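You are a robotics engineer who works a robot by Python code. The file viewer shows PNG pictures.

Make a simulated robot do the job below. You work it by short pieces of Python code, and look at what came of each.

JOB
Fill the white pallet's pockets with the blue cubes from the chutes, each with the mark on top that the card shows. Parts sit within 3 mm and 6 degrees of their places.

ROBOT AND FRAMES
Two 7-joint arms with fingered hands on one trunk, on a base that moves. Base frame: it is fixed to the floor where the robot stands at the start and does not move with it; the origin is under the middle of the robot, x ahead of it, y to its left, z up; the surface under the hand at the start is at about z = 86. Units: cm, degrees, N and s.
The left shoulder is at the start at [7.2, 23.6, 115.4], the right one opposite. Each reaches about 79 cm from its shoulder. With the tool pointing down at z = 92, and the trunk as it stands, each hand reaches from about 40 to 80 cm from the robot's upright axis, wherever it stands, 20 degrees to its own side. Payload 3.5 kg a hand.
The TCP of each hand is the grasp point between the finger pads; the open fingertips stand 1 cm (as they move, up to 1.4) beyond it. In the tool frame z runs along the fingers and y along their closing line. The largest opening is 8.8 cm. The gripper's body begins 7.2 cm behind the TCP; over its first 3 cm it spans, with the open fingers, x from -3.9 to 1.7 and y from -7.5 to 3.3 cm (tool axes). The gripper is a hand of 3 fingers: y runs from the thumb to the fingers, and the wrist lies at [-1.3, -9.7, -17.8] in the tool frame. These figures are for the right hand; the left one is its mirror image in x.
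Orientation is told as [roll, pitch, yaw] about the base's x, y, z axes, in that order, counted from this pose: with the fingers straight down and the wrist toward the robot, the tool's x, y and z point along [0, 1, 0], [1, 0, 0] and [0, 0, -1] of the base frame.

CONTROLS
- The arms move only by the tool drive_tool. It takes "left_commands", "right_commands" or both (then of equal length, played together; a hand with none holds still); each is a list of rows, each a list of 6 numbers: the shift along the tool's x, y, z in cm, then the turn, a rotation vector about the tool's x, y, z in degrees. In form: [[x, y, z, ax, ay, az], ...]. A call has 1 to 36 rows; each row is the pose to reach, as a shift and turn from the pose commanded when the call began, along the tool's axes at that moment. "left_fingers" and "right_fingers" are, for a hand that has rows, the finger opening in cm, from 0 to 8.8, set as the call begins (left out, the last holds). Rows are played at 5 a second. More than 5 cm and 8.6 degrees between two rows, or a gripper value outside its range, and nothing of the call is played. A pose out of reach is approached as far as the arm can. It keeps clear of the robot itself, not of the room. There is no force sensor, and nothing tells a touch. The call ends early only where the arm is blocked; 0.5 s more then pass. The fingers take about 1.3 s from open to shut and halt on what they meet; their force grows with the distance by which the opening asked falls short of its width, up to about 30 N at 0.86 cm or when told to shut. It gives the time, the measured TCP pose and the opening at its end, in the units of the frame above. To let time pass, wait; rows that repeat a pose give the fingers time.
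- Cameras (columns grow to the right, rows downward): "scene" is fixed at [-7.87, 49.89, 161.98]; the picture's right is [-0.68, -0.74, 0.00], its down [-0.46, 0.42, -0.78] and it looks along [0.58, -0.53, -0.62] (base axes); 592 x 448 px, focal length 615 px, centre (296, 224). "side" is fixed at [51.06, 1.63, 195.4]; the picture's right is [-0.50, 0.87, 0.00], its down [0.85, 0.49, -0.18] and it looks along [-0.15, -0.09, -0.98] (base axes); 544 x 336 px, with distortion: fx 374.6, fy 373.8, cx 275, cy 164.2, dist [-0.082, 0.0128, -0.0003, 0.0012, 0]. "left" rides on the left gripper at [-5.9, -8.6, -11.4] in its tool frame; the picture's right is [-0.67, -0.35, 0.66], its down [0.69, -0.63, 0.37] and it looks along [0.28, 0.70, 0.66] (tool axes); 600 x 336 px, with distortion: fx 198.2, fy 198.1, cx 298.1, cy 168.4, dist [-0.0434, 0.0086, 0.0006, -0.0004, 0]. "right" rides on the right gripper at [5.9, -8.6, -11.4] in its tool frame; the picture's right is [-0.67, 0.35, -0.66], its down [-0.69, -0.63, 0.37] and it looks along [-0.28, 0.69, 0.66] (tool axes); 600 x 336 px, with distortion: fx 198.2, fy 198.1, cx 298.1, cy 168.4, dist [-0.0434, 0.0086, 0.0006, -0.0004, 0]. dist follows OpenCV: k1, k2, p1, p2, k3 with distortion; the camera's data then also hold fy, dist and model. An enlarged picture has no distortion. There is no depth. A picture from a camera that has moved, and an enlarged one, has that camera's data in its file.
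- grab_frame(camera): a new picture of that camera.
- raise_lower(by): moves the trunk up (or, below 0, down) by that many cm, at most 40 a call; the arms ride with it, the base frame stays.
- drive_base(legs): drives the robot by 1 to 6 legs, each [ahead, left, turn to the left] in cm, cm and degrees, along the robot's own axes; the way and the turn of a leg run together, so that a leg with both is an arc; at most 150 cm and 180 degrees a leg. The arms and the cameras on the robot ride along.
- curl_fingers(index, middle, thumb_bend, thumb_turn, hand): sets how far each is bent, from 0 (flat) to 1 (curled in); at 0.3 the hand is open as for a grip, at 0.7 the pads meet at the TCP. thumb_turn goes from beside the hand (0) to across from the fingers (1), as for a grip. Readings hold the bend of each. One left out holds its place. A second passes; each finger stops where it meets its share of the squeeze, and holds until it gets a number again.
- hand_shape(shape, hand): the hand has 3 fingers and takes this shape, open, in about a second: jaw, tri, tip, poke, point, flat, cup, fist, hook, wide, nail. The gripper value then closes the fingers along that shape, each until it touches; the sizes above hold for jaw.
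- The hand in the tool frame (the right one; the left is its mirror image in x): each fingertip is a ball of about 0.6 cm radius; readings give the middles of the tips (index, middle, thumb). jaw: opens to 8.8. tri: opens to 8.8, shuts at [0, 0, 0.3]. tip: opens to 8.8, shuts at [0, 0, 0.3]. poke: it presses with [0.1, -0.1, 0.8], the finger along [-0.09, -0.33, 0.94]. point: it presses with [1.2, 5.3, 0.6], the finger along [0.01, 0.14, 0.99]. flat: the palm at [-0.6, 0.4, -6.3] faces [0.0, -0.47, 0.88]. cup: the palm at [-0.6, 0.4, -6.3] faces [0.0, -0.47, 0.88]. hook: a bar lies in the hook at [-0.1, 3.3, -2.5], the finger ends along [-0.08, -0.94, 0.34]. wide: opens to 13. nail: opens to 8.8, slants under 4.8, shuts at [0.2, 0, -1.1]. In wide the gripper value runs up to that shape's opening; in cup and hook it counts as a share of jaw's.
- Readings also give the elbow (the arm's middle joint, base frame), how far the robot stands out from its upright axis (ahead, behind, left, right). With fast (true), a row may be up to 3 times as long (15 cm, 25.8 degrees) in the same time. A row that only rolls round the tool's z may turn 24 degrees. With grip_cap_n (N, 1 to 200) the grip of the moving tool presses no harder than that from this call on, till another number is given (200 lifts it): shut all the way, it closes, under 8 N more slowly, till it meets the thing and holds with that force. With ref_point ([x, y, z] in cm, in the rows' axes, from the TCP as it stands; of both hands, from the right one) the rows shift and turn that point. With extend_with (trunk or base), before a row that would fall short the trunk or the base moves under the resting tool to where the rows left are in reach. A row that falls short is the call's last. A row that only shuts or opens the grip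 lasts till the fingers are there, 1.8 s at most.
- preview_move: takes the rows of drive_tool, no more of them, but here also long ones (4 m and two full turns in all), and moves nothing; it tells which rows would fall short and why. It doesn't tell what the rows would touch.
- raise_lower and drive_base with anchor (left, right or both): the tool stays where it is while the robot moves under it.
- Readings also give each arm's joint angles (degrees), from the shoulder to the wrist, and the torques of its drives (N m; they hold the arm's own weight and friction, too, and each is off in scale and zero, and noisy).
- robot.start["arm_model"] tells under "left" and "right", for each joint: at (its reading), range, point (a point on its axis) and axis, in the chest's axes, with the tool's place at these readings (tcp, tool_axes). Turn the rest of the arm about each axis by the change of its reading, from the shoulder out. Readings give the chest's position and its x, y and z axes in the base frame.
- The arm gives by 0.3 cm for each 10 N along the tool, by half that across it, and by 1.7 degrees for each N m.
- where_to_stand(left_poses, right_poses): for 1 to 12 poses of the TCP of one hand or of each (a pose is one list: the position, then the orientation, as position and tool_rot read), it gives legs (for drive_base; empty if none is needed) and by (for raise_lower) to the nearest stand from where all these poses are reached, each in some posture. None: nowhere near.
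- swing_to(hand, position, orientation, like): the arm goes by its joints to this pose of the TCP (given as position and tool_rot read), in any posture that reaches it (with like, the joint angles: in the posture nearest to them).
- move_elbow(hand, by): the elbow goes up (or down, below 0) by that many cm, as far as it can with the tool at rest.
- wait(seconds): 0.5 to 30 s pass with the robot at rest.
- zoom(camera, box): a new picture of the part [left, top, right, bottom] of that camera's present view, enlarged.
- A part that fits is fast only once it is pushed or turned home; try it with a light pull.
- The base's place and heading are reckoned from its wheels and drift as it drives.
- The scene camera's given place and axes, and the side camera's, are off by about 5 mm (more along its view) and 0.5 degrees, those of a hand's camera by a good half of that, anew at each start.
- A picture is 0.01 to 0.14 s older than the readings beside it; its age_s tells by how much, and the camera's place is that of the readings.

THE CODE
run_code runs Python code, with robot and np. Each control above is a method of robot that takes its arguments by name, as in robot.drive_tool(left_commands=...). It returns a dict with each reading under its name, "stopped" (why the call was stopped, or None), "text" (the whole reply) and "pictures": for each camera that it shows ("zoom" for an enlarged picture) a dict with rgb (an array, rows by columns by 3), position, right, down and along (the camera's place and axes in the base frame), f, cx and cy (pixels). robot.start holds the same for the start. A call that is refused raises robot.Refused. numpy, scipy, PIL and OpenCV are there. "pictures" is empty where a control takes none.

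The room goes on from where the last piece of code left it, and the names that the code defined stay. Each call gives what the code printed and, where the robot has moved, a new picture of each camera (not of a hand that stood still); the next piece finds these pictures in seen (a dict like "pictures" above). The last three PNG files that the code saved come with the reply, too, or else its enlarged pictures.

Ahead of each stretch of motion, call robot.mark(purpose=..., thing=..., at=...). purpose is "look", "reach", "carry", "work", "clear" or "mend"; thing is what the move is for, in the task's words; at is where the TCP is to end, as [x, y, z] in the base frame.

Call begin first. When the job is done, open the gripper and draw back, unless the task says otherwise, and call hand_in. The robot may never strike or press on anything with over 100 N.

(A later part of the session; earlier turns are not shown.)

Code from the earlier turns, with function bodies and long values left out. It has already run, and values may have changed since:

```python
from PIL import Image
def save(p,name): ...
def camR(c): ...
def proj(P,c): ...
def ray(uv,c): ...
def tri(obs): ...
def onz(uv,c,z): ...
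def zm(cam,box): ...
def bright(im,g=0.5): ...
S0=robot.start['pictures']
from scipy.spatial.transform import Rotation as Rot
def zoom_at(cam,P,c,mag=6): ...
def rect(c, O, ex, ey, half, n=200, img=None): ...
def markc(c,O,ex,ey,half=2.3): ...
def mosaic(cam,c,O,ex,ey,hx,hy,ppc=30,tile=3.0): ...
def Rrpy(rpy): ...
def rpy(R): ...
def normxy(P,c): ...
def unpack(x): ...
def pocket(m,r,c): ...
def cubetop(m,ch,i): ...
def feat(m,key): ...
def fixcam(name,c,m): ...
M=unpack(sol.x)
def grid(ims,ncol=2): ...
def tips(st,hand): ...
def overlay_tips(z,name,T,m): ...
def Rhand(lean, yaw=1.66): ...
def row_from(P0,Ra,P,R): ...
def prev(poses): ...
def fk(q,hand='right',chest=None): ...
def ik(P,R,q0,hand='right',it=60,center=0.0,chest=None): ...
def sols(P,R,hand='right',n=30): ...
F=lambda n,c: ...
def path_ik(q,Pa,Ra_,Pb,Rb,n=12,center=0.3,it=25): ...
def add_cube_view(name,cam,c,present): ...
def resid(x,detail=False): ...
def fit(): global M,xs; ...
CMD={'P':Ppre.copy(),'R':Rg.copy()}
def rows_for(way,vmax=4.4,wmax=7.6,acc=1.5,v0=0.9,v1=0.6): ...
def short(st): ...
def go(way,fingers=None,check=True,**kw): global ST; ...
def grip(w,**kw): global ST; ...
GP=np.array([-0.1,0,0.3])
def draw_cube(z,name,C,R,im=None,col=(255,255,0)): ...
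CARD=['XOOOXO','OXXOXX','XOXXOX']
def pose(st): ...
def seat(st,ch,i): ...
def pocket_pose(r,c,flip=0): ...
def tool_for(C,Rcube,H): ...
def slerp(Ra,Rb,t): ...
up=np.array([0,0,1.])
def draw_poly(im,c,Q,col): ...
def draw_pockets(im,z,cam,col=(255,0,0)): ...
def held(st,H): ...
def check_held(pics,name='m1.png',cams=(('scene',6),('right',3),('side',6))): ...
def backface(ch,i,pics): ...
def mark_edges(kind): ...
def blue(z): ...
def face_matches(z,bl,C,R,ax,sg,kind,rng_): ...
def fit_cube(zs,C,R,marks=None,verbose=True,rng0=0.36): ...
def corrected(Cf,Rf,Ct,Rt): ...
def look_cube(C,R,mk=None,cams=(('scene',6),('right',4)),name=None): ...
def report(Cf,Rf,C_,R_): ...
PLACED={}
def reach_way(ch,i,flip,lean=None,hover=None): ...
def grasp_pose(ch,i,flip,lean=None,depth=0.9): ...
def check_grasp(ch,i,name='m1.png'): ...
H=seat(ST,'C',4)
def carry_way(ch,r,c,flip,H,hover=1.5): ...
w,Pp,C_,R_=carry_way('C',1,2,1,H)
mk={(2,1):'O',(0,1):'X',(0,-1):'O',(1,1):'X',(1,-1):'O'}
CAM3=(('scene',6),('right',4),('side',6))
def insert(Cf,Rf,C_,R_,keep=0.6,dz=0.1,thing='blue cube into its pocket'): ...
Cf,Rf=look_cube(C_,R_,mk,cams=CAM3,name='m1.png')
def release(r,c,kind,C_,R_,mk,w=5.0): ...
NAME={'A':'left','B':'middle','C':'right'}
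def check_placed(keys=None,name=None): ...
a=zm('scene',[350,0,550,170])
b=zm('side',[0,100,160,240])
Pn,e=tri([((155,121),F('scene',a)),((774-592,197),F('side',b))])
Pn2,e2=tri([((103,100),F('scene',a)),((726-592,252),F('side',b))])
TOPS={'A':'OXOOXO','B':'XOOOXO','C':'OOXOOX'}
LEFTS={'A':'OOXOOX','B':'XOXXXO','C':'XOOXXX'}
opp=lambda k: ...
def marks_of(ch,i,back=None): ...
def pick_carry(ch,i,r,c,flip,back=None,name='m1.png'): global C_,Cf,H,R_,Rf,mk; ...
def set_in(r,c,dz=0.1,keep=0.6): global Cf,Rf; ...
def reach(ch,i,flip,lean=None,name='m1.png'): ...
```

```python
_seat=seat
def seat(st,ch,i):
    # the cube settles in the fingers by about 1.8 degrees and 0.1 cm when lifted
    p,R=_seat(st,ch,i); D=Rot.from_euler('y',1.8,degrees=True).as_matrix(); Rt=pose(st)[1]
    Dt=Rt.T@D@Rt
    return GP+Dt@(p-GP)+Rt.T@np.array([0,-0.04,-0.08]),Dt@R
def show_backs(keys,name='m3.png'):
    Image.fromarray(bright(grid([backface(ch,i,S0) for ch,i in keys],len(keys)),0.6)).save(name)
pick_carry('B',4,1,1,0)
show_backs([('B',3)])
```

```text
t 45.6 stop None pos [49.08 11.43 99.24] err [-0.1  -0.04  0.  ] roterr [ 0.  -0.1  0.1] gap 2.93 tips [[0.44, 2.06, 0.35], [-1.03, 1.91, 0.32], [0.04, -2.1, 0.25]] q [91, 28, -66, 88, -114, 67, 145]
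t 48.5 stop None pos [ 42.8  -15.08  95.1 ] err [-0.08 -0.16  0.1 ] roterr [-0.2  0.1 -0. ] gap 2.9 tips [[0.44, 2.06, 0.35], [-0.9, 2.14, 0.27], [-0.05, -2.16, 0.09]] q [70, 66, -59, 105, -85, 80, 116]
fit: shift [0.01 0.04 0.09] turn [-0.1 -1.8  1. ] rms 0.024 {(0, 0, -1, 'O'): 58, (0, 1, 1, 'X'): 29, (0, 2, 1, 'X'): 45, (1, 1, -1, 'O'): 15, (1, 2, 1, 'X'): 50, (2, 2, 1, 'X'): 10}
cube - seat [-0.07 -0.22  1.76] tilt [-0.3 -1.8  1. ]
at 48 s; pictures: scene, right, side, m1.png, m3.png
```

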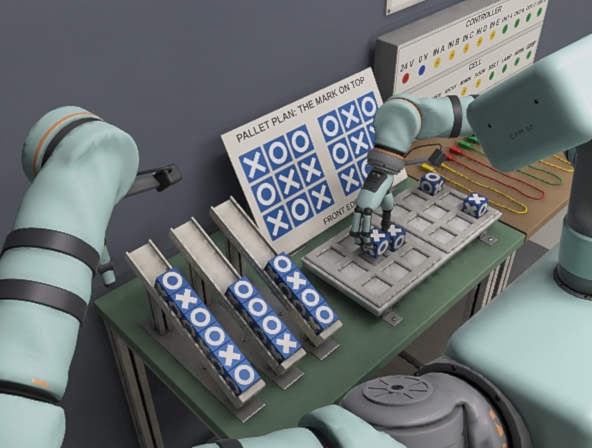

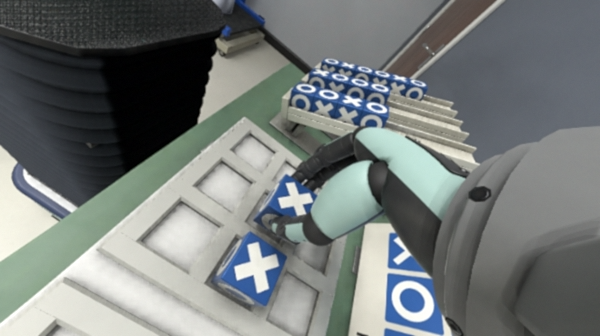

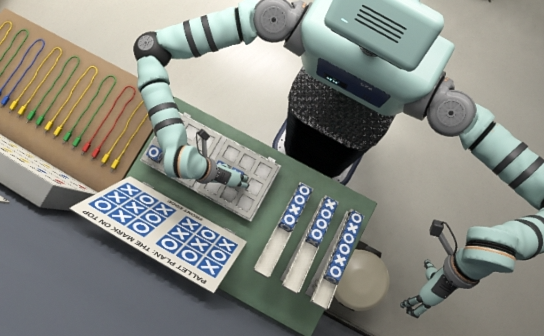

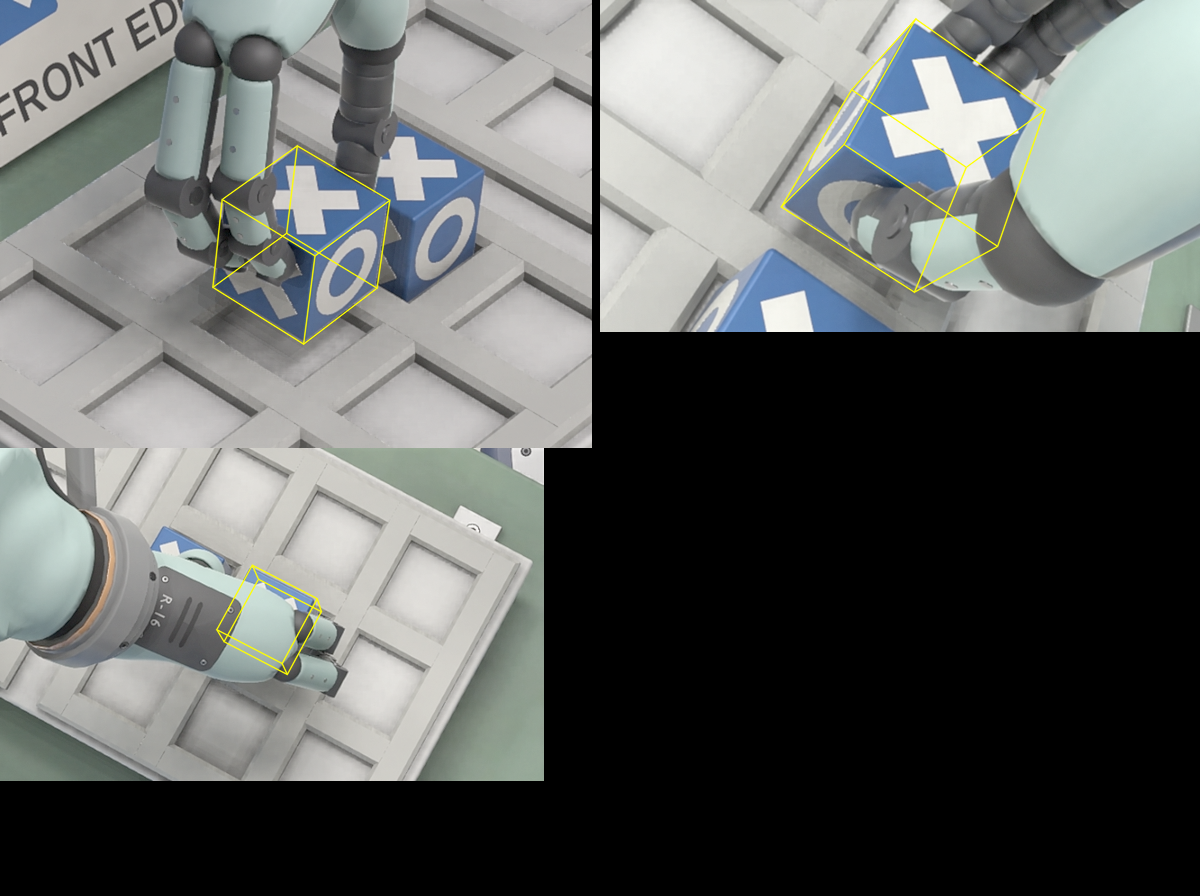

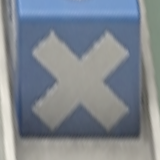

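```python
BIAS=np.array([-0.04,0.0,0.03])
set_in(1,1)
release(1,1,'X',C_,R_,mk,w=3.9)
Cn,Rn=pocket_pose(1,2); Cq,Rq=look_cube(Cn,Rn,None,cams=(('scene',6),('right',3)),name='m1.png'); report(Cq,Rq,Cn,Rn)
```

```text
t 49.7 stop None pos [ 42.89 -14.86  93.38] err [-0.08 -0.09  0.02] roterr [-0.1  0.   0.1] gap 2.89 tips [[0.44, 2.06, 0.35], [-0.9, 2.14, 0.27], [-0.02, -2.28, 0.16]] q [69, 65, -60, 103, -85, 80, 115]
fit: shift [ 0.04  0.01 -0.03] turn [-0.3  0.1 -0.4] rms 0.026 {(0, 0, -1, 'O'): 56, (0, 1, 1, 'X'): 28, (0, 2, 1, 'X'): 47, (1, 1, -1, 'O'): 15, (1, 2, 1, 'X'): 36, (2, 2, 1, 'X'): 14}
cube - seat [0.04 0.01 0.07] tilt [-0.3  0.1 -0.4]
t 50.8 stop None pos [ 42.89 -14.82  93.35] err [-0.08 -0.05 -0.01] roterr [-0.3 -0.1  0.2] gap 3.67 tips [[0.47, 2.53, 0.36], [-0.99, 2.5, 0.42], [0.02, -2.65, 0.26]] q [69, 65, -60, 103, -85, 80, 115]
fit: shift [0.03 0.02 0.08] turn [ 0.2  0.3 -0.4] rms 0.031 {(0, 0, -1, 'O'): 57, (0, 1, 1, 'X'): 29, (0, 2, 1, 'X'): 49, (1, 1, -1, 'O'): 21, (1, 2, 1, 'X'): 38, (2, 2, 1, 'X'): 14}
cube - seat [0.03 0.02 0.08] tilt [ 0.2  0.3 -0.4]
fit: shift [-0.06  0.04  0.1 ] turn [ 0.  -0.3 -0.4] rms 0.034 {(0, 0, -1, 'O'): 54, (0, 1, 1, 'X'): 26, (0, 2, 1, 'X'): 43, (1, 2, 1, 'X'): 46}
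cube - seat [-0.06  0.04  0.1 ] tilt [ 0.  -0.3 -0.4]
at 51 s; pictures: scene, right, side, m1.png
```

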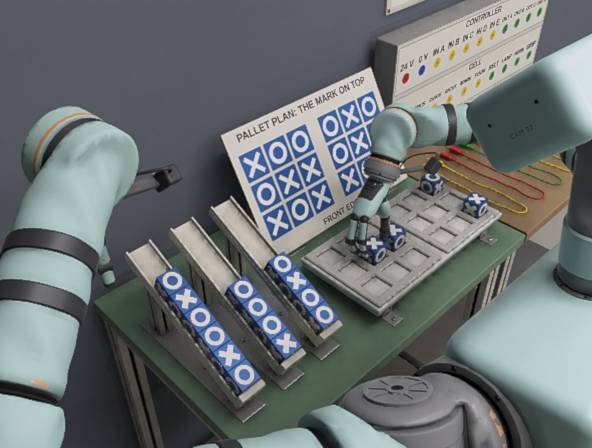

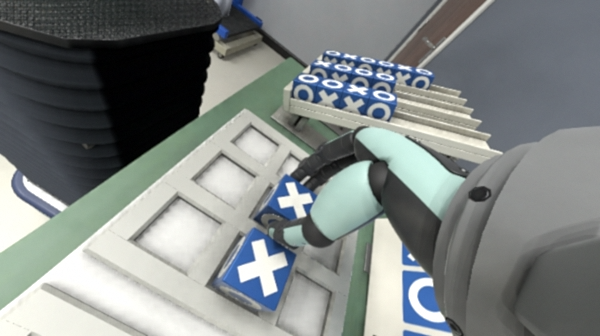

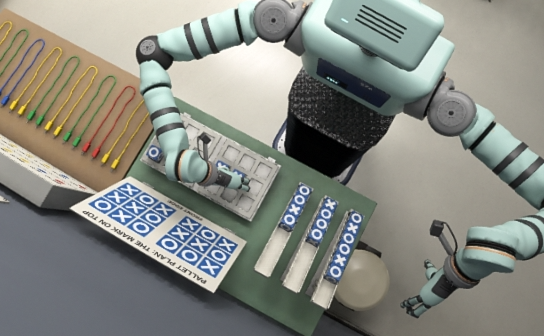

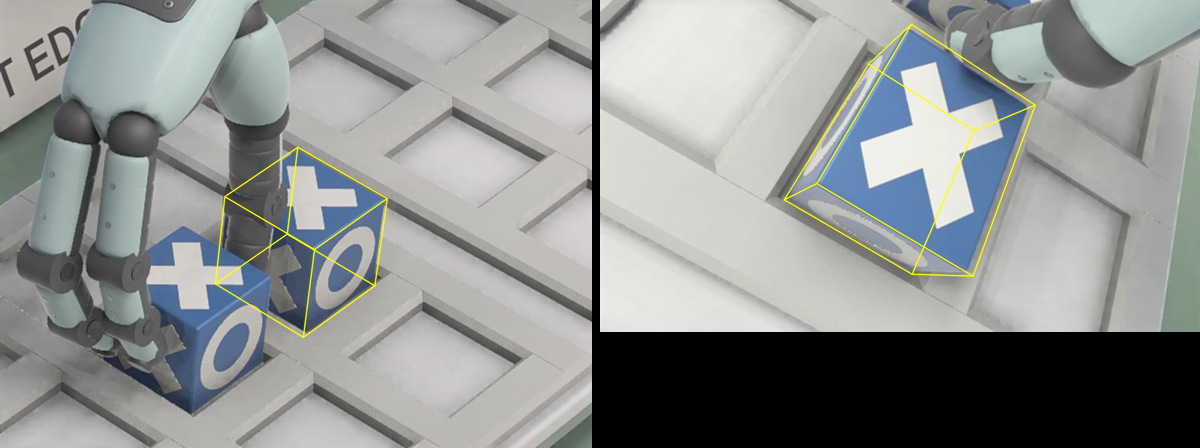

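```python
def reach2(ch,i,flip,lean=None,name='m1.png'):
    way,Pg,Rg=reach_way(ch,i,flip,lean,hover=True)
    robot.mark(purpose='reach',thing=f'uppermost blue cube of the {NAME[ch]} chute',at=Pg.round(1).tolist())
    go(way,v1=1.0)
    e=pose(ST)[0]-CMD['P']-BIAS
    go([(Pg-0.6*e,Rg)],fingers=5.0,v0=0.6,v1=0.5); check_grasp(ch,i,name)
reach2('B',3,1)
check_placed([(1,1),(1,2)])
```

```text
t 53.5 stop None pos [ 46.85  11.72 101.31] err [ 0.13  0.22 -0.04] roterr [0.2 0.1 0.2] gap 3.72 tips [[0.47, 2.53, 0.36], [-0.99, 2.5, 0.42], [0.02, -2.65, 0.26]] q [95, 20, -65, 62, -85, 87, 126]
t 54.6 stop None pos [46.8  11.55 97.99] err [0.03 0.18 0.09] roterr [ 0.1 -0.1  0.1] gap 4.82 tips [[0.51, 3.09, 0.45], [-0.86, 3.1, 0.38], [-0.1, -3.11, 0.25]] q [92, 19, -66, 62, -86, 84, 125]
tips in cube frame [[0.04, 3.24, -0.53], [1.03, 3.25, -1.48], [0.61, -2.96, -0.85]]
(1, 1) fit: shift [ 0.09 -0.04  0.01] turn [ 0.2  0.1 -0. ] rms 0.021 {(0, 0, -1, 'O'): 58, (0, 1, 1, 'X'): 56, (0, 2, 1, 'X'): 56}
(1, 2) fit: shift [ 0.03 -0.09 -0.02] turn [-0.2  0.1 -0.6] rms 0.022 {(0, 0, -1, 'O'): 54, (0, 1, 1, 'X'): 42, (0, 2, 1, 'X'): 56}
at 55 s; pictures: scene, right, side, m1.png
```

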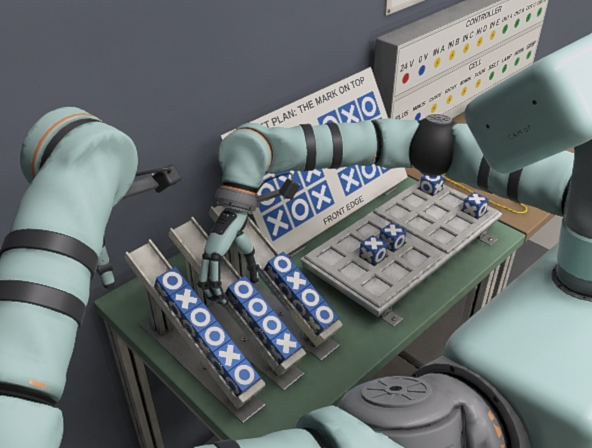

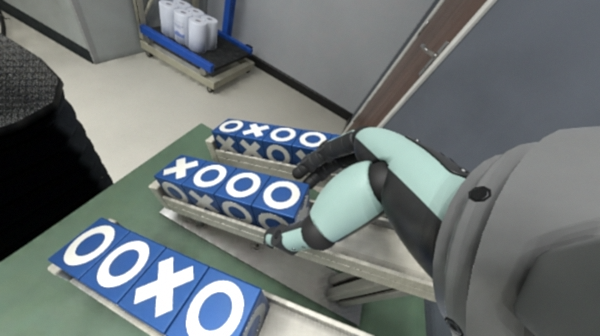

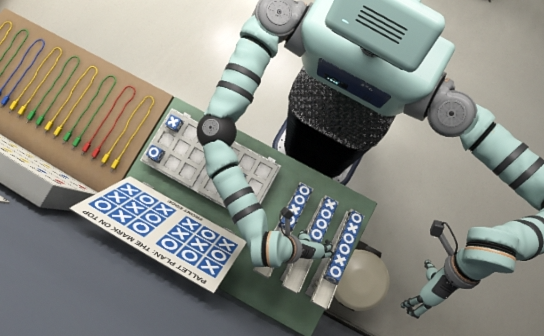

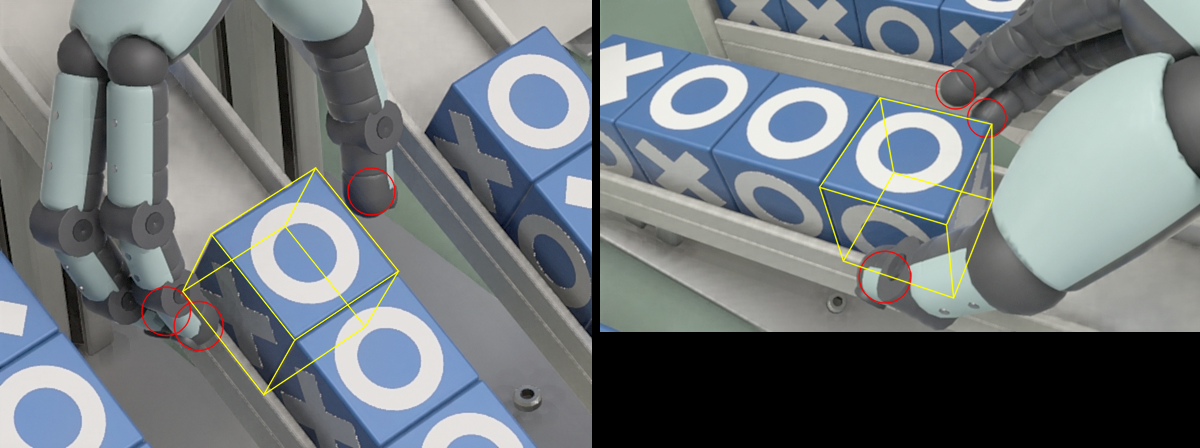

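```python
pick_carry('B',3,0,4,1,'X')
show_backs([('B',2)])
```

```text
t 55.9 stop None pos [46.87 11.64 97.87] err [ 0.1   0.27 -0.03] roterr [0.1 0.  0.1] gap 3.04 tips [[0.48, 1.95, 0.33], [-0.86, 1.95, 0.3], [0.0, -2.34, 0.22]] q [92, 19, -66, 62, -86, 84, 125]
t 60.2 stop None pos [ 47.47 -33.07  94.55] err [-0.2   0.14  0.19] roterr [-0.1  0.1 -0.2] gap 2.88 tips [[0.47, 1.86, 0.27], [-0.86, 1.95, 0.3], [0.04, -2.17, 0.16]] q [27, 101, -37, 117, -45, 24, 56]
fit: shift [-0.07 -0.02 -0.06] turn [ 0.2 -0.7 -0.2] rms 0.024 {(0, 0, 1, 'X'): 31, (0, 1, 1, 'X'): 22, (0, 2, 1, 'O'): 7, (1, 1, -1, 'O'): 22, (1, 2, 1, 'O'): 60, (2, 0, 1, 'X'): 56}
cube - seat [-0.23  0.12  1.6 ] tilt [ 0.1 -0.6 -0.4]
at 60 s; pictures: scene, right, side, m1.png, m3.png
```

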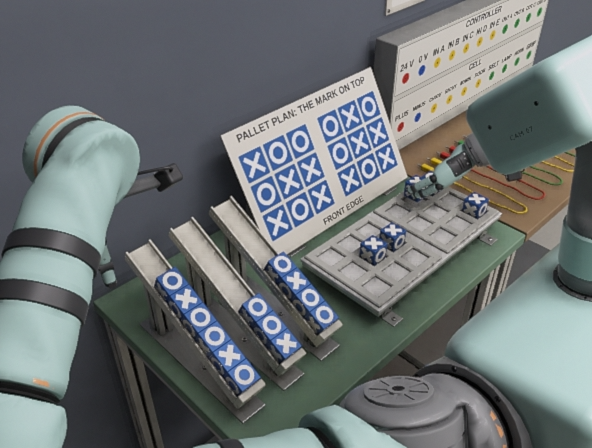

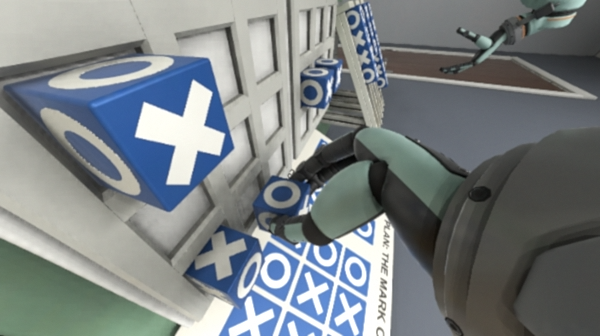

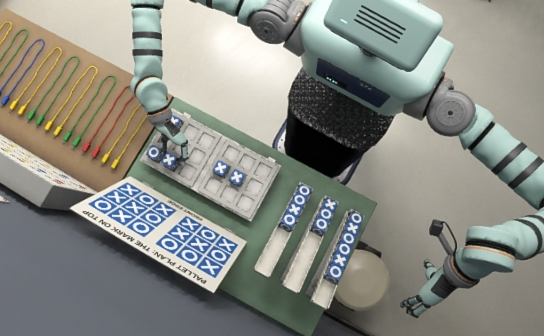

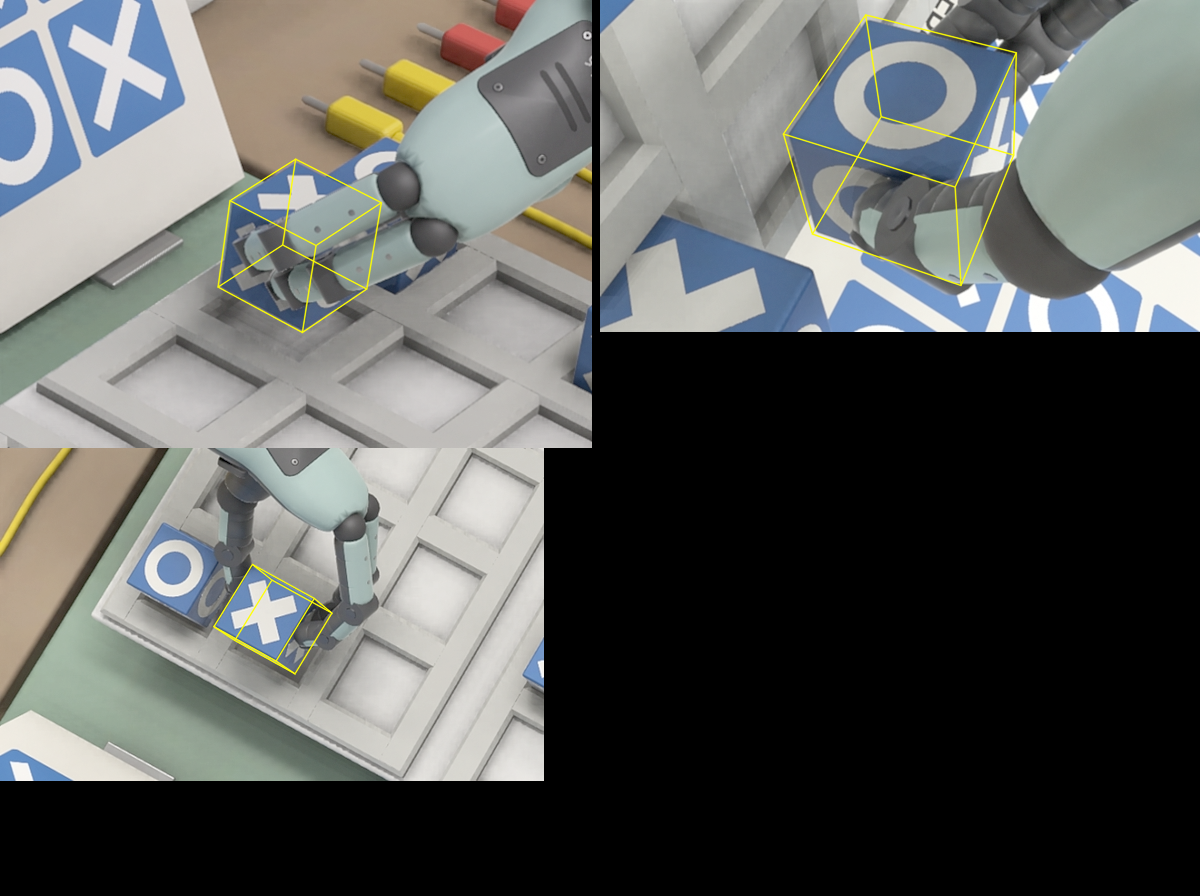

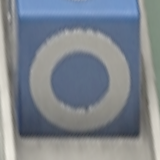

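```python
print('camera',seen['right']['position'])
Ck=C_.copy(); C_=Ck+[0,0.04,0]
set_in(0,4,dz=0.17); C_=Ck
release(0,4,'X',C_,R_,mk,w=3.8)
Cn,Rn=pocket_pose(0,5); Cq,Rq=look_cube(Cn,Rn,None,cams=(('scene',6),('right',3),('side',6)),name='m1.png'); report(Cq,Rq,Cn,Rn)
```

```text
camera [ 35.63 -42.01  98.49]
t 61.2 stop None pos [ 47.7  -33.14  93.05] err [-0.15  0.1   0.05] roterr [-0.2  0.2 -0.1] gap 2.89 tips [[0.47, 1.86, 0.27], [-0.86, 1.95, 0.3], [0.04, -2.17, 0.16]] q [28, 98, -39, 115, -48, 26, 56]
fit: shift [-0.02  0.13  0.  ] turn [ 0.6 -0.  -0.3] rms 0.029 {(0, 0, 1, 'X'): 31, (0, 1, 1, 'X'): 23, (0, 2, 1, 'O'): 8, (1, 0, 1, 'X'): 14, (1, 1, -1, 'O'): 16, (1, 2, 1, 'O'): 58, (2, 0, 1, 'X'): 56}
cube - seat [-0.02  0.13  0.17] tilt [ 0.6 -0.  -0.3]
t 62.3 stop None pos [ 47.81 -33.31  93.14] err [-0.04 -0.07  0.14] roterr [-0.2  0.2 -0.1] gap 3.7 tips [[0.63, 2.42, 0.42], [-0.94, 2.51, 0.45], [0.04, -2.58, 0.14]] q [28, 98, -39, 115, -48, 26, 57]
fit: shift [-0.    0.08  0.01] turn [-1.4  0.8 -0.3] rms 0.024 {(0, 0, 1, 'X'): 29, (0, 1, 1, 'X'): 6, (1, 1, -1, 'O'): 17, (1, 2, 1, 'O'): 53, (2, 0, 1, 'X'): 56}
cube - seat [-0.    0.08  0.01] tilt [-1.4  0.8 -0.3]
fit: shift [-0.15 -0.13  0.02] turn [-0.5  1.2 -0.3] rms 0.02 {(0, 1, 1, 'O'): 11, (0, 2, 1, 'O'): 25, (1, 0, -1, 'X'): 52, (1, 2, 1, 'O'): 34, (2, 2, 1, 'O'): 60}
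cube - seat [-0.15 -0.13  0.02] tilt [-0.5  1.2 -0.3]
at 62 s; pictures: scene, right, side, m1.png
```

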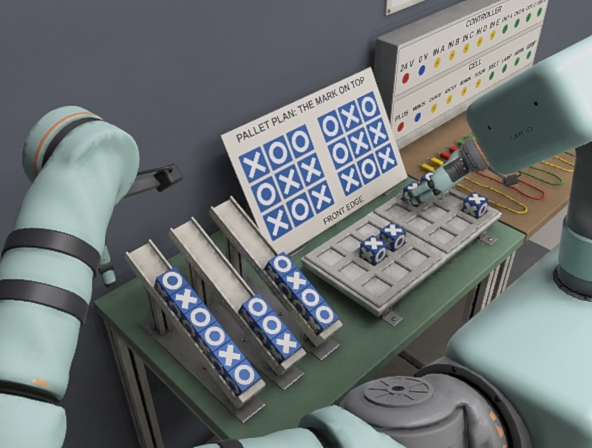

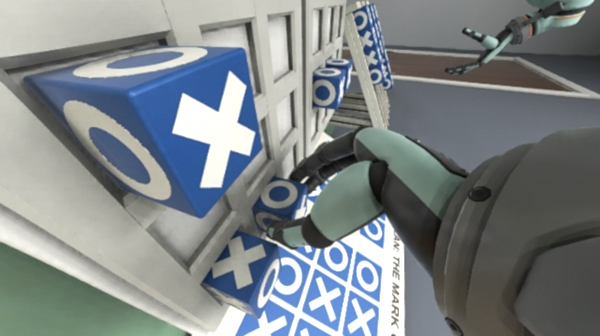

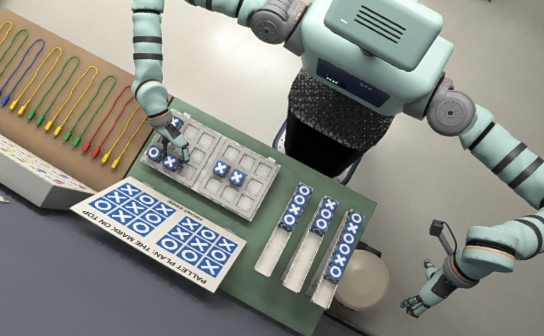

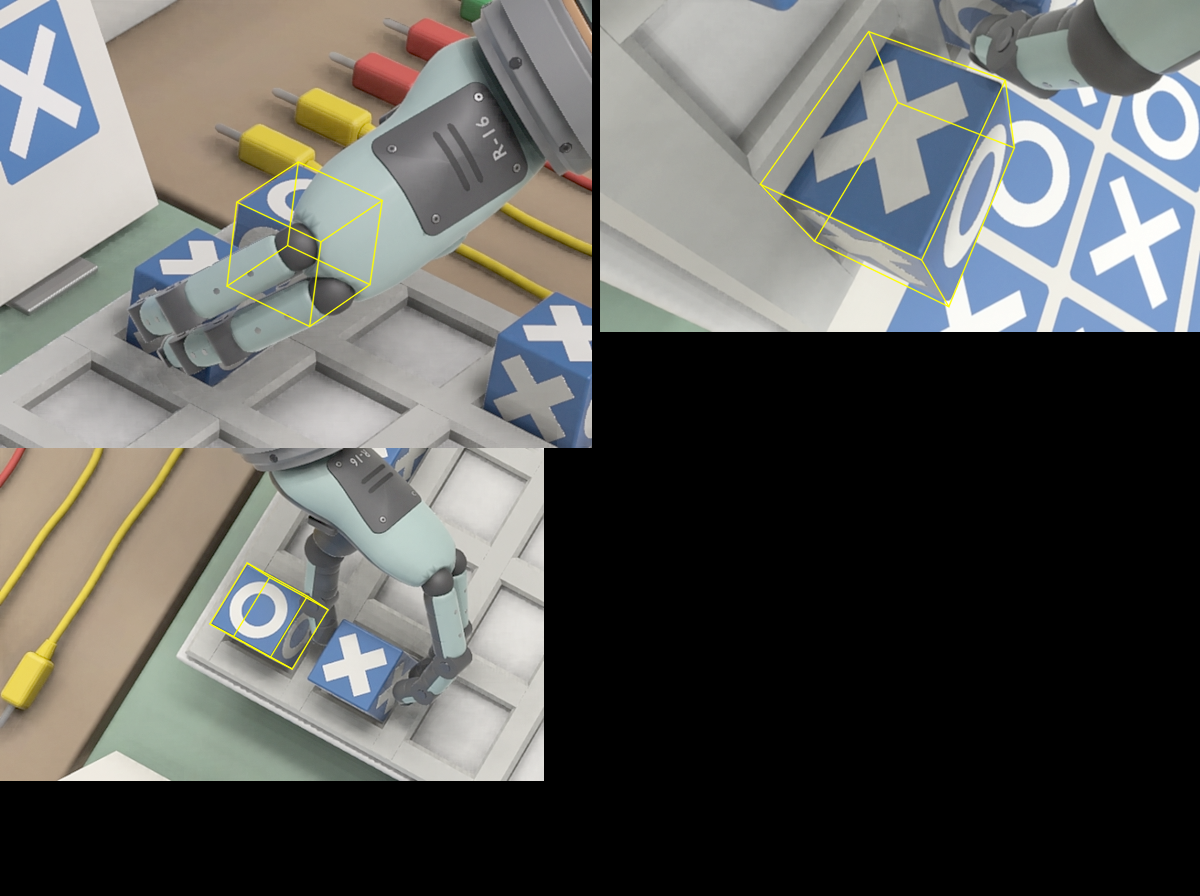

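```python
def grasp_pose(ch,i,flip,lean=None,depth=0.97):
    Pc,Rc=cubetop(M,ch,i)
    if lean is None: lean=21 if flip else -13
    Rg=Rhand(lean,M['ch'][ch][3])
    G=Pc-Rc[:,2]*depth if not flip else Pc-Rc[:,2]*1.0+Rc[:,0]*0.55
    return G-Rg@(GP+[0,-0.05,0])-BIAS,Rg,Rc
def grasp_ok(ch,i):
    Pc,Rc=cubetop(M,ch,i); T=(tips(ST,'right')-Pc)@Rc
    assert (T[:,2]<-0.42).all() and (T[:,2]>-1.75).all() and (abs(T[:,0])<1.3).all() and abs(T[:2,1].mean()+T[2,1])<0.8,'tips off'
reach2('B',2,0,name=None); grasp_ok('B',2)
check_placed([(0,4),(0,5)])
pick_carry('B',2,0,2,0,'O')
show_backs([('B',1)])
```

```text
t 66.5 stop None pos [41.98 11.26 99.23] err [-0.09 -0.06  0.1 ] roterr [-0.   0.   0.1] gap 3.66 tips [[0.63, 2.42, 0.42], [-0.94, 2.51, 0.45], [0.03, -2.48, 0.33]] q [89, 30, -65, 105, -125, 71, 159]
t 67.5 stop None pos [43.26 11.48 96.21] err [0.09 0.1  0.17] roterr [-0.   0.   0.1] gap 4.8 tips [[0.65, 3.01, 0.39], [-0.84, 3.15, 0.39], [0.01, -3.1, 0.3]] q [87, 29, -68, 102, -126, 67, 158]
tips in cube frame [[-0.57, 3.19, -0.88], [0.88, 3.33, -1.21], [0.08, -2.92, -0.94]]
(0, 4) fit: shift [ 0.    0.1  -0.04] turn [-0.1  0.  -0.1] rms 0.024 {(0, 0, -1, 'O'): 50, (0, 1, 1, 'X'): 52, (0, 2, 1, 'X'): 56, (1, 2, 1, 'X'): 56}
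(0, 5) fit: shift [-0.1  -0.15 -0.04] turn [-0.1 -0.5  0.3] rms 0.014 {(0, 0, -1, 'X'): 39, (0, 1, 1, 'O'): 42, (0, 2, 1, 'O'): 60, (1, 2, 1, 'O'): 60}
t 68.9 stop None pos [43.16 11.31 96.1 ] err [-0.01 -0.07  0.06] roterr [-0.  0. -0.] gap 2.82 tips [[0.53, 2.02, 0.28], [-0.91, 2.0, 0.32], [-0.06, -2.24, 0.27]] q [86, 29, -68, 102, -126, 67, 158]
t 72.6 stop None pos [ 48.19 -19.87  94.6 ] err [-0.18 -0.05 -0.08] roterr [-0.1 -0.   0.1] gap 2.81 tips [[0.67, 1.95, 0.37], [-0.91, 1.98, 0.41], [0.04, -2.19, 0.19]] q [70, 64, -58, 88, -86, 91, 98]
fit: shift [ 0.11 -0.11  0.04] turn [-1.2 -1.   0.6] rms 0.02 {(0, 0, -1, 'X'): 44, (0, 1, 1, 'X'): 28, (0, 2, 1, 'O'): 49, (1, 1, -1, 'O'): 22, (1, 2, 1, 'O'): 50, (2, 2, 1, 'O'): 21}
cube - seat [-0.02 -0.16  1.43] tilt [-1.3 -1.1  0.7]
at 73 s; pictures: scene, right, side, m1.png, m3.png
```

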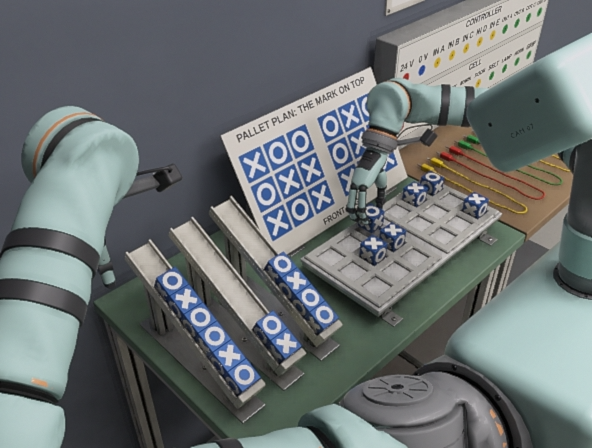

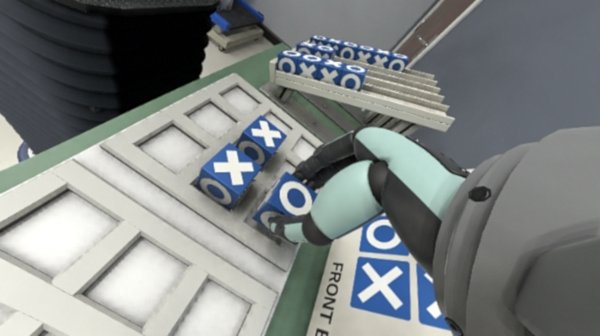

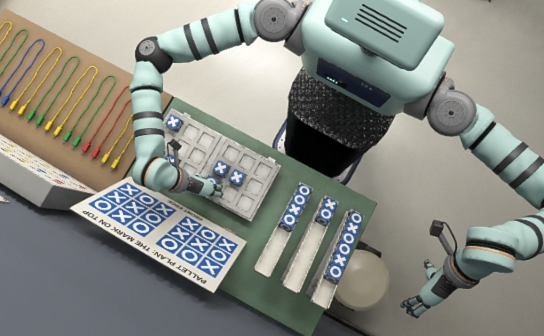

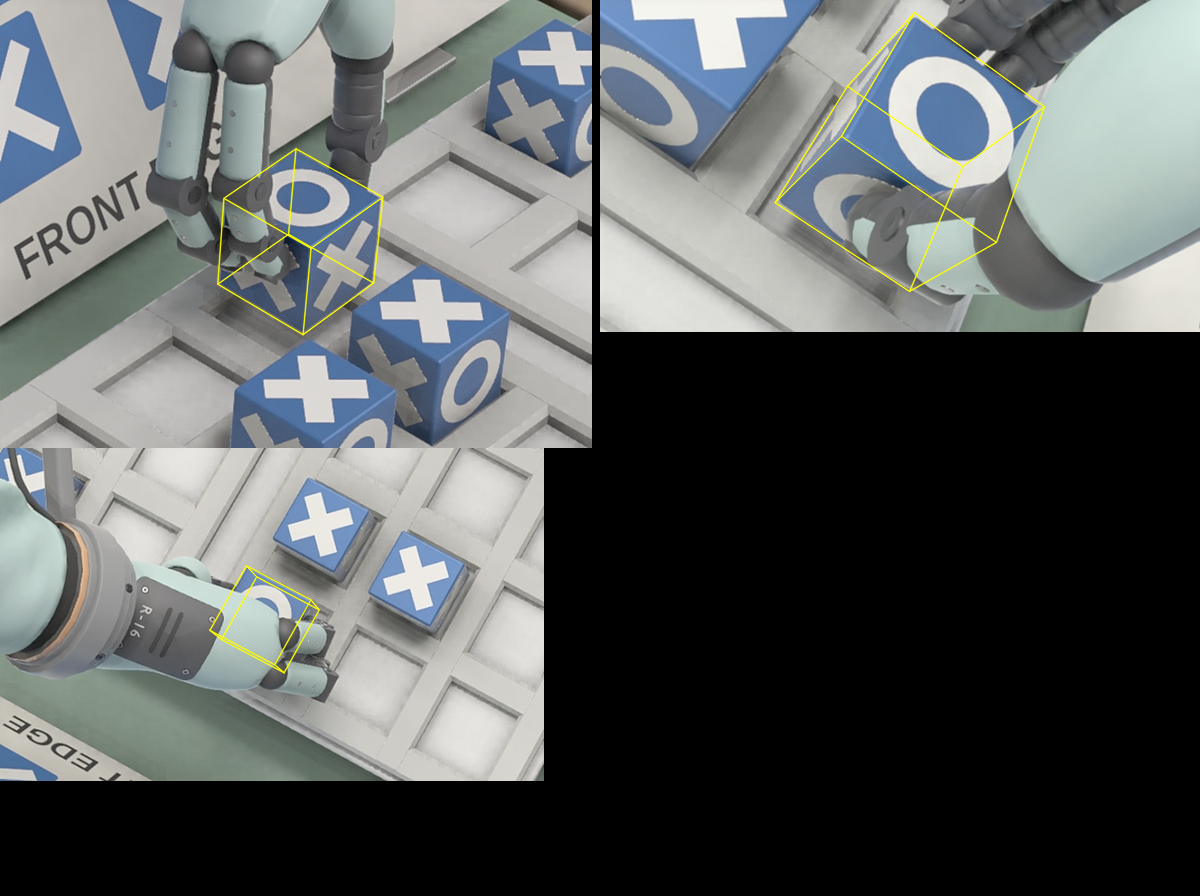

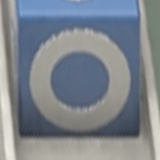

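```python
set_in(0,2)
release(0,2,'O',C_,R_,mk)
reach('A',5,0); grasp_ok('A',5)
```

```text
t 73.5 stop None pos [ 48.39 -19.7   93.32] err [0.03 0.01 0.02] roterr [ 0.  -0.1 -0.1] gap 2.88 tips [[0.42, 1.97, 0.31], [-0.96, 1.98, 0.36], [0.12, -2.25, 0.19]] q [69, 63, -58, 87, -85, 90, 98]
fit: shift [ 0.05 -0.01  0.1 ] turn [ 0.6  0.8 -2.4] rms 0.019 {(0, 0, -1, 'X'): 50, (0, 1, 1, 'X'): 26, (0, 2, 1, 'O'): 49, (1, 1, -1, 'O'): 21, (1, 2, 1, 'O'): 49, (2, 2, 1, 'O'): 25}
cube - seat [ 0.05 -0.01  0.2 ] tilt [ 0.6  0.8 -2.4]
t 74.9 stop None pos [ 48.36 -19.68  93.3 ] err [ 0.    0.03 -0.  ] roterr [ 0.  -0.1 -0.1] gap 5.0 tips [[0.57, 2.94, 0.35], [-0.94, 3.15, 0.36], [-0.04, -3.14, 0.31]] q [69, 63, -58, 87, -85, 90, 98]
fit: shift [ 0.03 -0.03  0.01] turn [-0.1  0.2 -1.9] rms 0.02 {(0, 0, -1, 'X'): 42, (0, 1, 1, 'X'): 30, (0, 2, 1, 'O'): 60, (1, 1, -1, 'O'): 31, (1, 2, 1, 'O'): 59, (2, 2, 1, 'O'): 26}
cube - seat [ 0.03 -0.03  0.01] tilt [-0.1  0.2 -1.9]
t 79.1 stop None pos [ 52.23  19.7  100.44] err [ 0.15  0.1  -0.13] roterr [-0.1  0.1 -0. ] gap 5.06 tips [[0.55, 3.09, 0.34], [-0.94, 3.15, 0.36], [-0.04, -3.14, 0.31]] q [98, 11, -65, 62, -110, 67, 134]
tips in cube frame [[-0.54, 3.23, -1.1], [0.91, 3.29, -1.45], [0.05, -3.0, -1.19]]
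at 79 s; pictures: scene, right, side, m1.png
```

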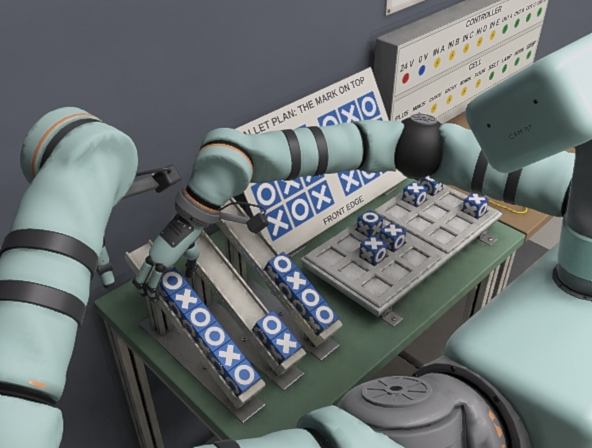

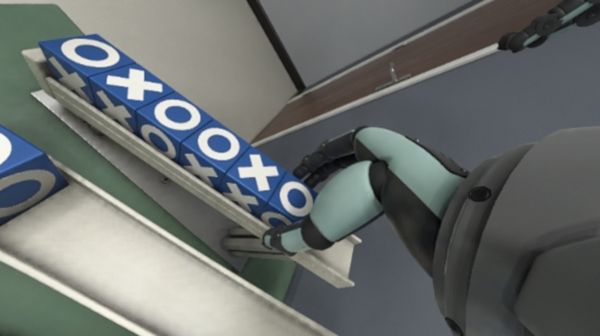

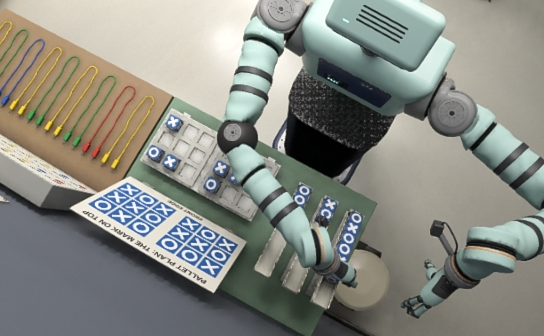

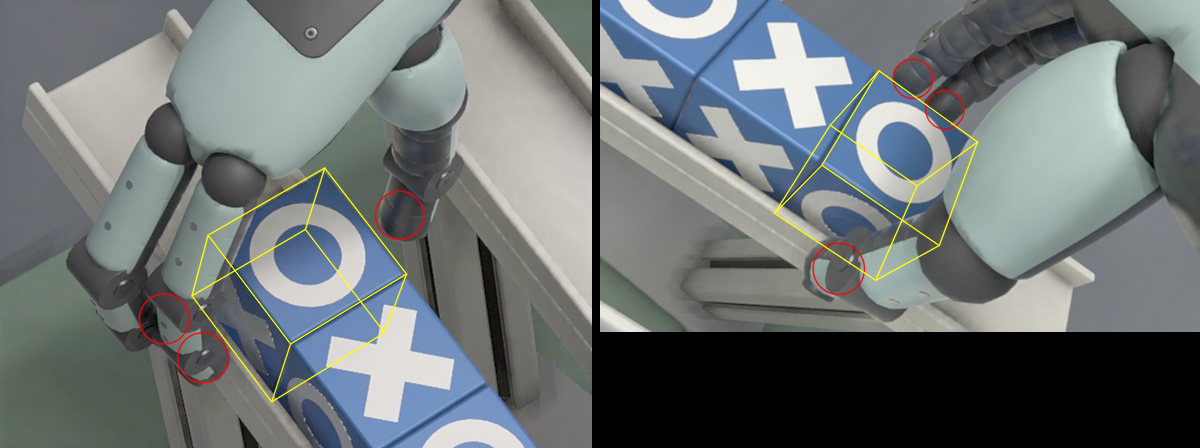

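```python
pick_carry('A',5,0,1,0,'O')
def hover_ok():
    d=Cf-C_; tilt=np.linalg.norm(Rot.from_matrix(Rf@R_.T).as_rotvec(degrees=True))
    assert np.hypot(d[0],d[1])<0.55 and 1.1<d[2]<2.0 and tilt<6,'odd hover'
hover_ok()
set_in(0,1,dz=0.15)
release(0,1,'O',C_,R_,mk,w=3.8)
check_placed([(0,2)])
```

```text
t 80.6 stop None pos [ 52.23  19.72 100.41] err [ 0.15  0.12 -0.16] roterr [-0.1  0.1 -0. ] gap 3.01 tips [[0.51, 1.88, 0.3], [-0.94, 1.89, 0.27], [-0.02, -2.19, 0.17]] q [98, 11, -65, 62, -110, 67, 134]
t 84.5 stop None pos [ 48.32 -14.62  94.22] err [ 0.05 -0.15 -0.24] roterr [-0.1 -0.   0. ] gap 2.98 tips [[0.51, 1.88, 0.3], [-0.94, 1.89, 0.27], [-0.02, -2.19, 0.17]] q [73, 58, -60, 89, -87, 87, 107]
fit: shift [0.07 0.12 0.06] turn [-0.4  0.   0.8] rms 0.026 {(0, 0, -1, 'X'): 50, (0, 1, 1, 'X'): 27, (0, 2, 1, 'O'): 51, (1, 1, -1, 'O'): 18, (1, 2, 1, 'O'): 49, (2, 2, 1, 'O'): 20}
cube - seat [ 0.17 -0.03  1.28] tilt [-0.5 -0.   0.8]
t 85.6 stop None pos [ 48.19 -14.53  93.16] err [ 0.05 -0.02 -0.06] roterr [-0.   0.3 -0.1] gap 2.98 tips [[0.51, 1.88, 0.3], [-0.94, 1.89, 0.27], [-0.02, -2.19, 0.17]] q [72, 58, -60, 89, -87, 85, 107]
fit: shift [0.1  0.09 0.04] turn [-0.   0.3  0.5] rms 0.03 {(0, 0, -1, 'X'): 49, (0, 1, 1, 'X'): 28, (0, 2, 1, 'O'): 51, (1, 1, -1, 'O'): 20, (1, 2, 1, 'O'): 49, (2, 2, 1, 'O'): 22}
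cube - seat [0.1  0.09 0.19] tilt [-0.   0.3  0.5]
t 86.7 stop None pos [ 48.19 -14.52  93.2 ] err [ 0.05 -0.01 -0.02] roterr [-0.   0.3 -0.1] gap 3.64 tips [[0.49, 2.38, 0.41], [-0.92, 2.54, 0.42], [-0.01, -2.63, 0.33]] q [72, 58, -60, 89, -87, 85, 107]
fit: shift [0.07 0.09 0.05] turn [ 0.  -0.4  0. ] rms 0.032 {(0, 0, -1, 'X'): 46, (0, 1, 1, 'X'): 27, (0, 2, 1, 'O'): 55, (1, 1, -1, 'O'): 24, (1, 2, 1, 'O'): 51, (2, 2, 1, 'O'): 22}
cube - seat [0.07 0.09 0.05] tilt [ 0.  -0.4  0. ]
(0, 2) fit: shift [ 0.08 -0.07 -0.03] turn [ 0.2 -0.5 -0.8] rms 0.016 {(0, 0, -1, 'X'): 38, (0, 1, 1, 'X'): 24, (0, 2, 1, 'O'): 44, (1, 2, 1, 'O'): 29}
at 87 s; pictures: scene, right, side, m1.png
```

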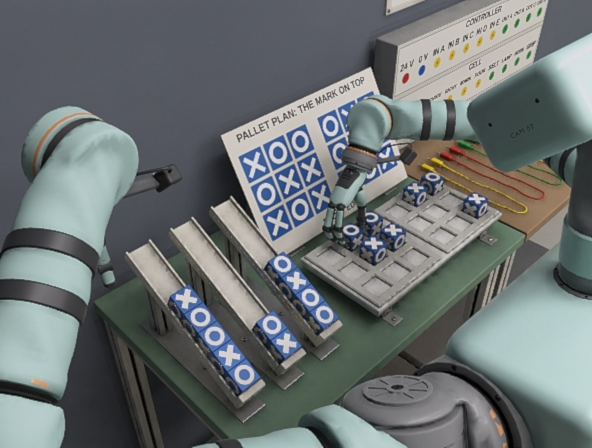

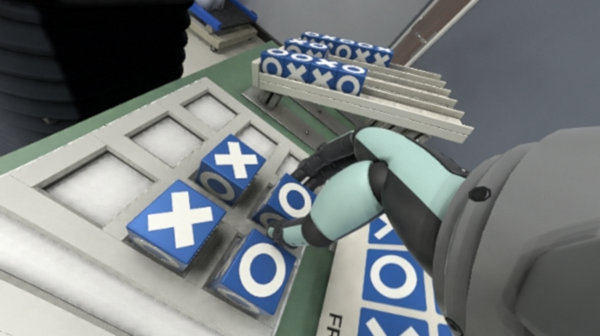

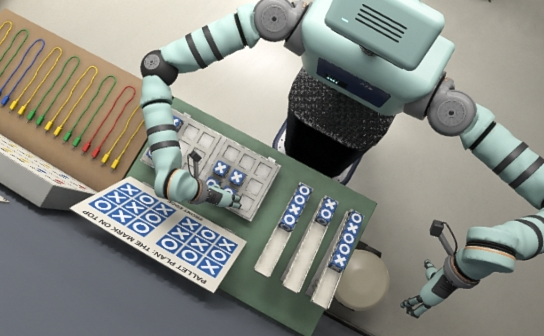

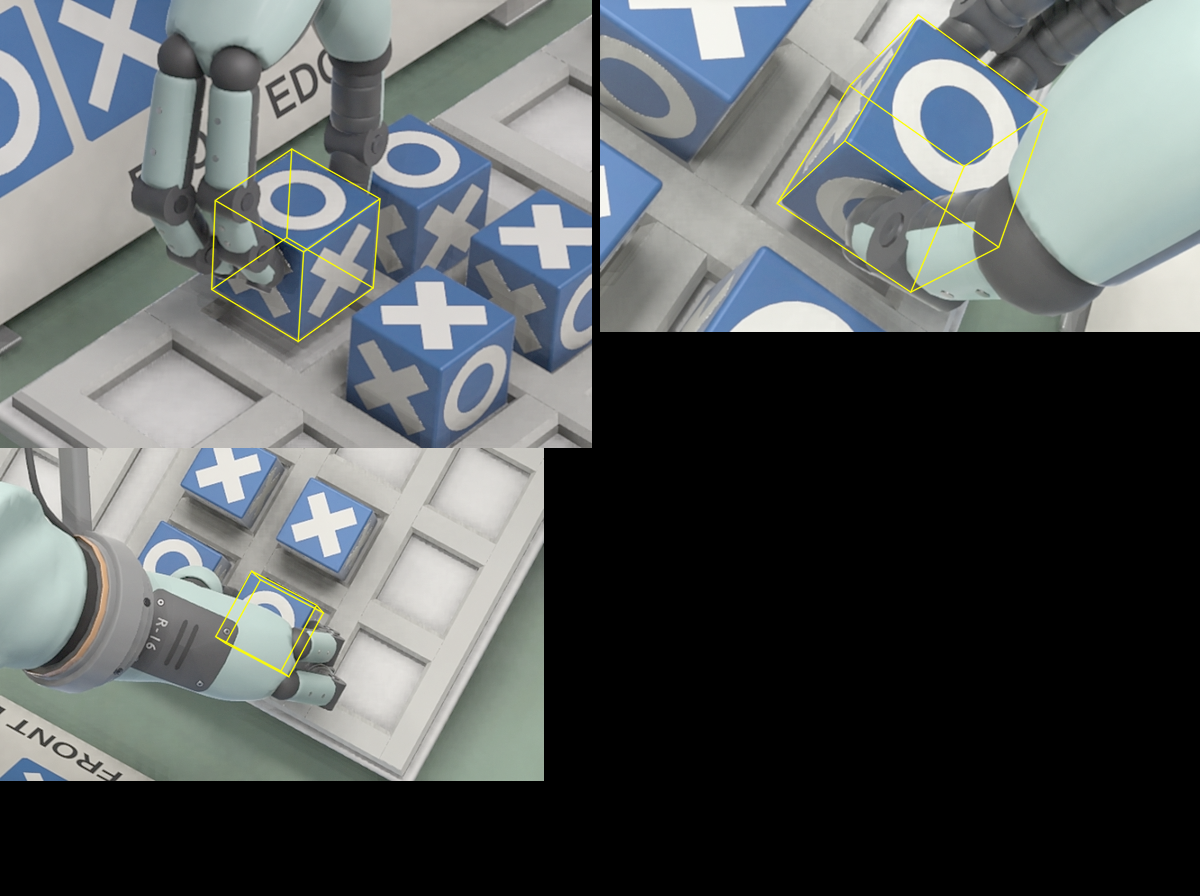

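```python
def long_preview(poses):
    r=robot.preview_move(right_commands=[row_from(CMD['P'],CMD['R'],P,R) for P,R in poses]); return r['text'].split('\n')[0]
for ch,i in (('A',3),('A',2),('A',0),('C',0)):
    Pg,Rg,Rc=grasp_pose(ch,i,1)
    for rc in ((1,5),(1,4),(0,0),(2,2)):
        Pp=pocket(M,*rc)[0]+[-0.7,0,1.9]
        print(ch,i,rc,long_preview([(Pg+up*4,Rg),(Pg,Rg),(Pg+up*4,Rg),(Pp+up*5,Rhand(-43)),(Pp,Rhand(-43))]))
for ch,i in (('A',1),('A',0),('B',1),('B',0),('C',0)):
    for l in (-13,-5,3):
        Pg,Rg,Rc=grasp_pose(ch,i,0,l); print(ch,i,l,long_preview([(Pg+up*4,Rg),(Pg,Rg)]))
```

```text
A 3 (1, 5) every row is in reach
A 3 (1, 4) every row is in reach
A 3 (0, 0) every row is in reach
A 3 (2, 2) right hand would fall short: row 4, 5 (row 4: joint 4 at its end (1 is at the shoulder); short by 6.6 cm and 10.0 degrees; another posture of the arm reaches the last pose; with extend_with the robot looks for a place from which the rows are in reach)
A 2 (1, 5) every row is in reach
A 2 (1, 4) every row is in reach
A 2 (0, 0) every row is in reach
A 2 (2, 2) right hand would fall short: row 4, 5 (row 4: joint 4 at its end (1 is at the shoulder); short by 7.3 cm and 12.0 degrees; another posture of the arm reaches the last pose; with extend_with the robot looks for a place from which the rows are in reach)
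A 0 (1, 5) every row is in reach
A 0 (1, 4) every row is in reach
A 0 (0, 0) every row is in reach
A 0 (2, 2) right hand would fall short: row 4, 5 (row 4: joint 4 at its end (1 is at the shoulder); short by 9.2 cm and 15.0 degrees; another posture of the arm reaches the last pose; with extend_with the robot looks for a place from which the rows are in reach)
C 0 (1, 5) every row is in reach
C 0 (1, 4) every row is in reach
C 0 (0, 0) every row is in reach
C 0 (2, 2) right hand would fall short: row 4, 5 (row 4: joint 4 at its end (1 is at the shoulder); short by 4.6 cm and 13.0 degrees; another posture of the arm reaches the last pose; with extend_with the robot looks for a place from which the rows are in reach)
A 1 -13 every row is in reach
A 1 -5 every row is in reach
A 1 3 every row is in reach
A 0 -13 every row is in reach
A 0 -5 every row is in reach
A 0 3 every row is in reach
B 1 -13 every row is in reach
B 1 -5 every row is in reach
B 1 3 every row is in reach
B 0 -13 every row is in reach
B 0 -5 every row is in reach
B 0 3 every row is in reach
C 0 -13 every row is in reach
C 0 -5 every row is in reach
C 0 3 every row is in reach
at 87 s; pictures: scene, side
```

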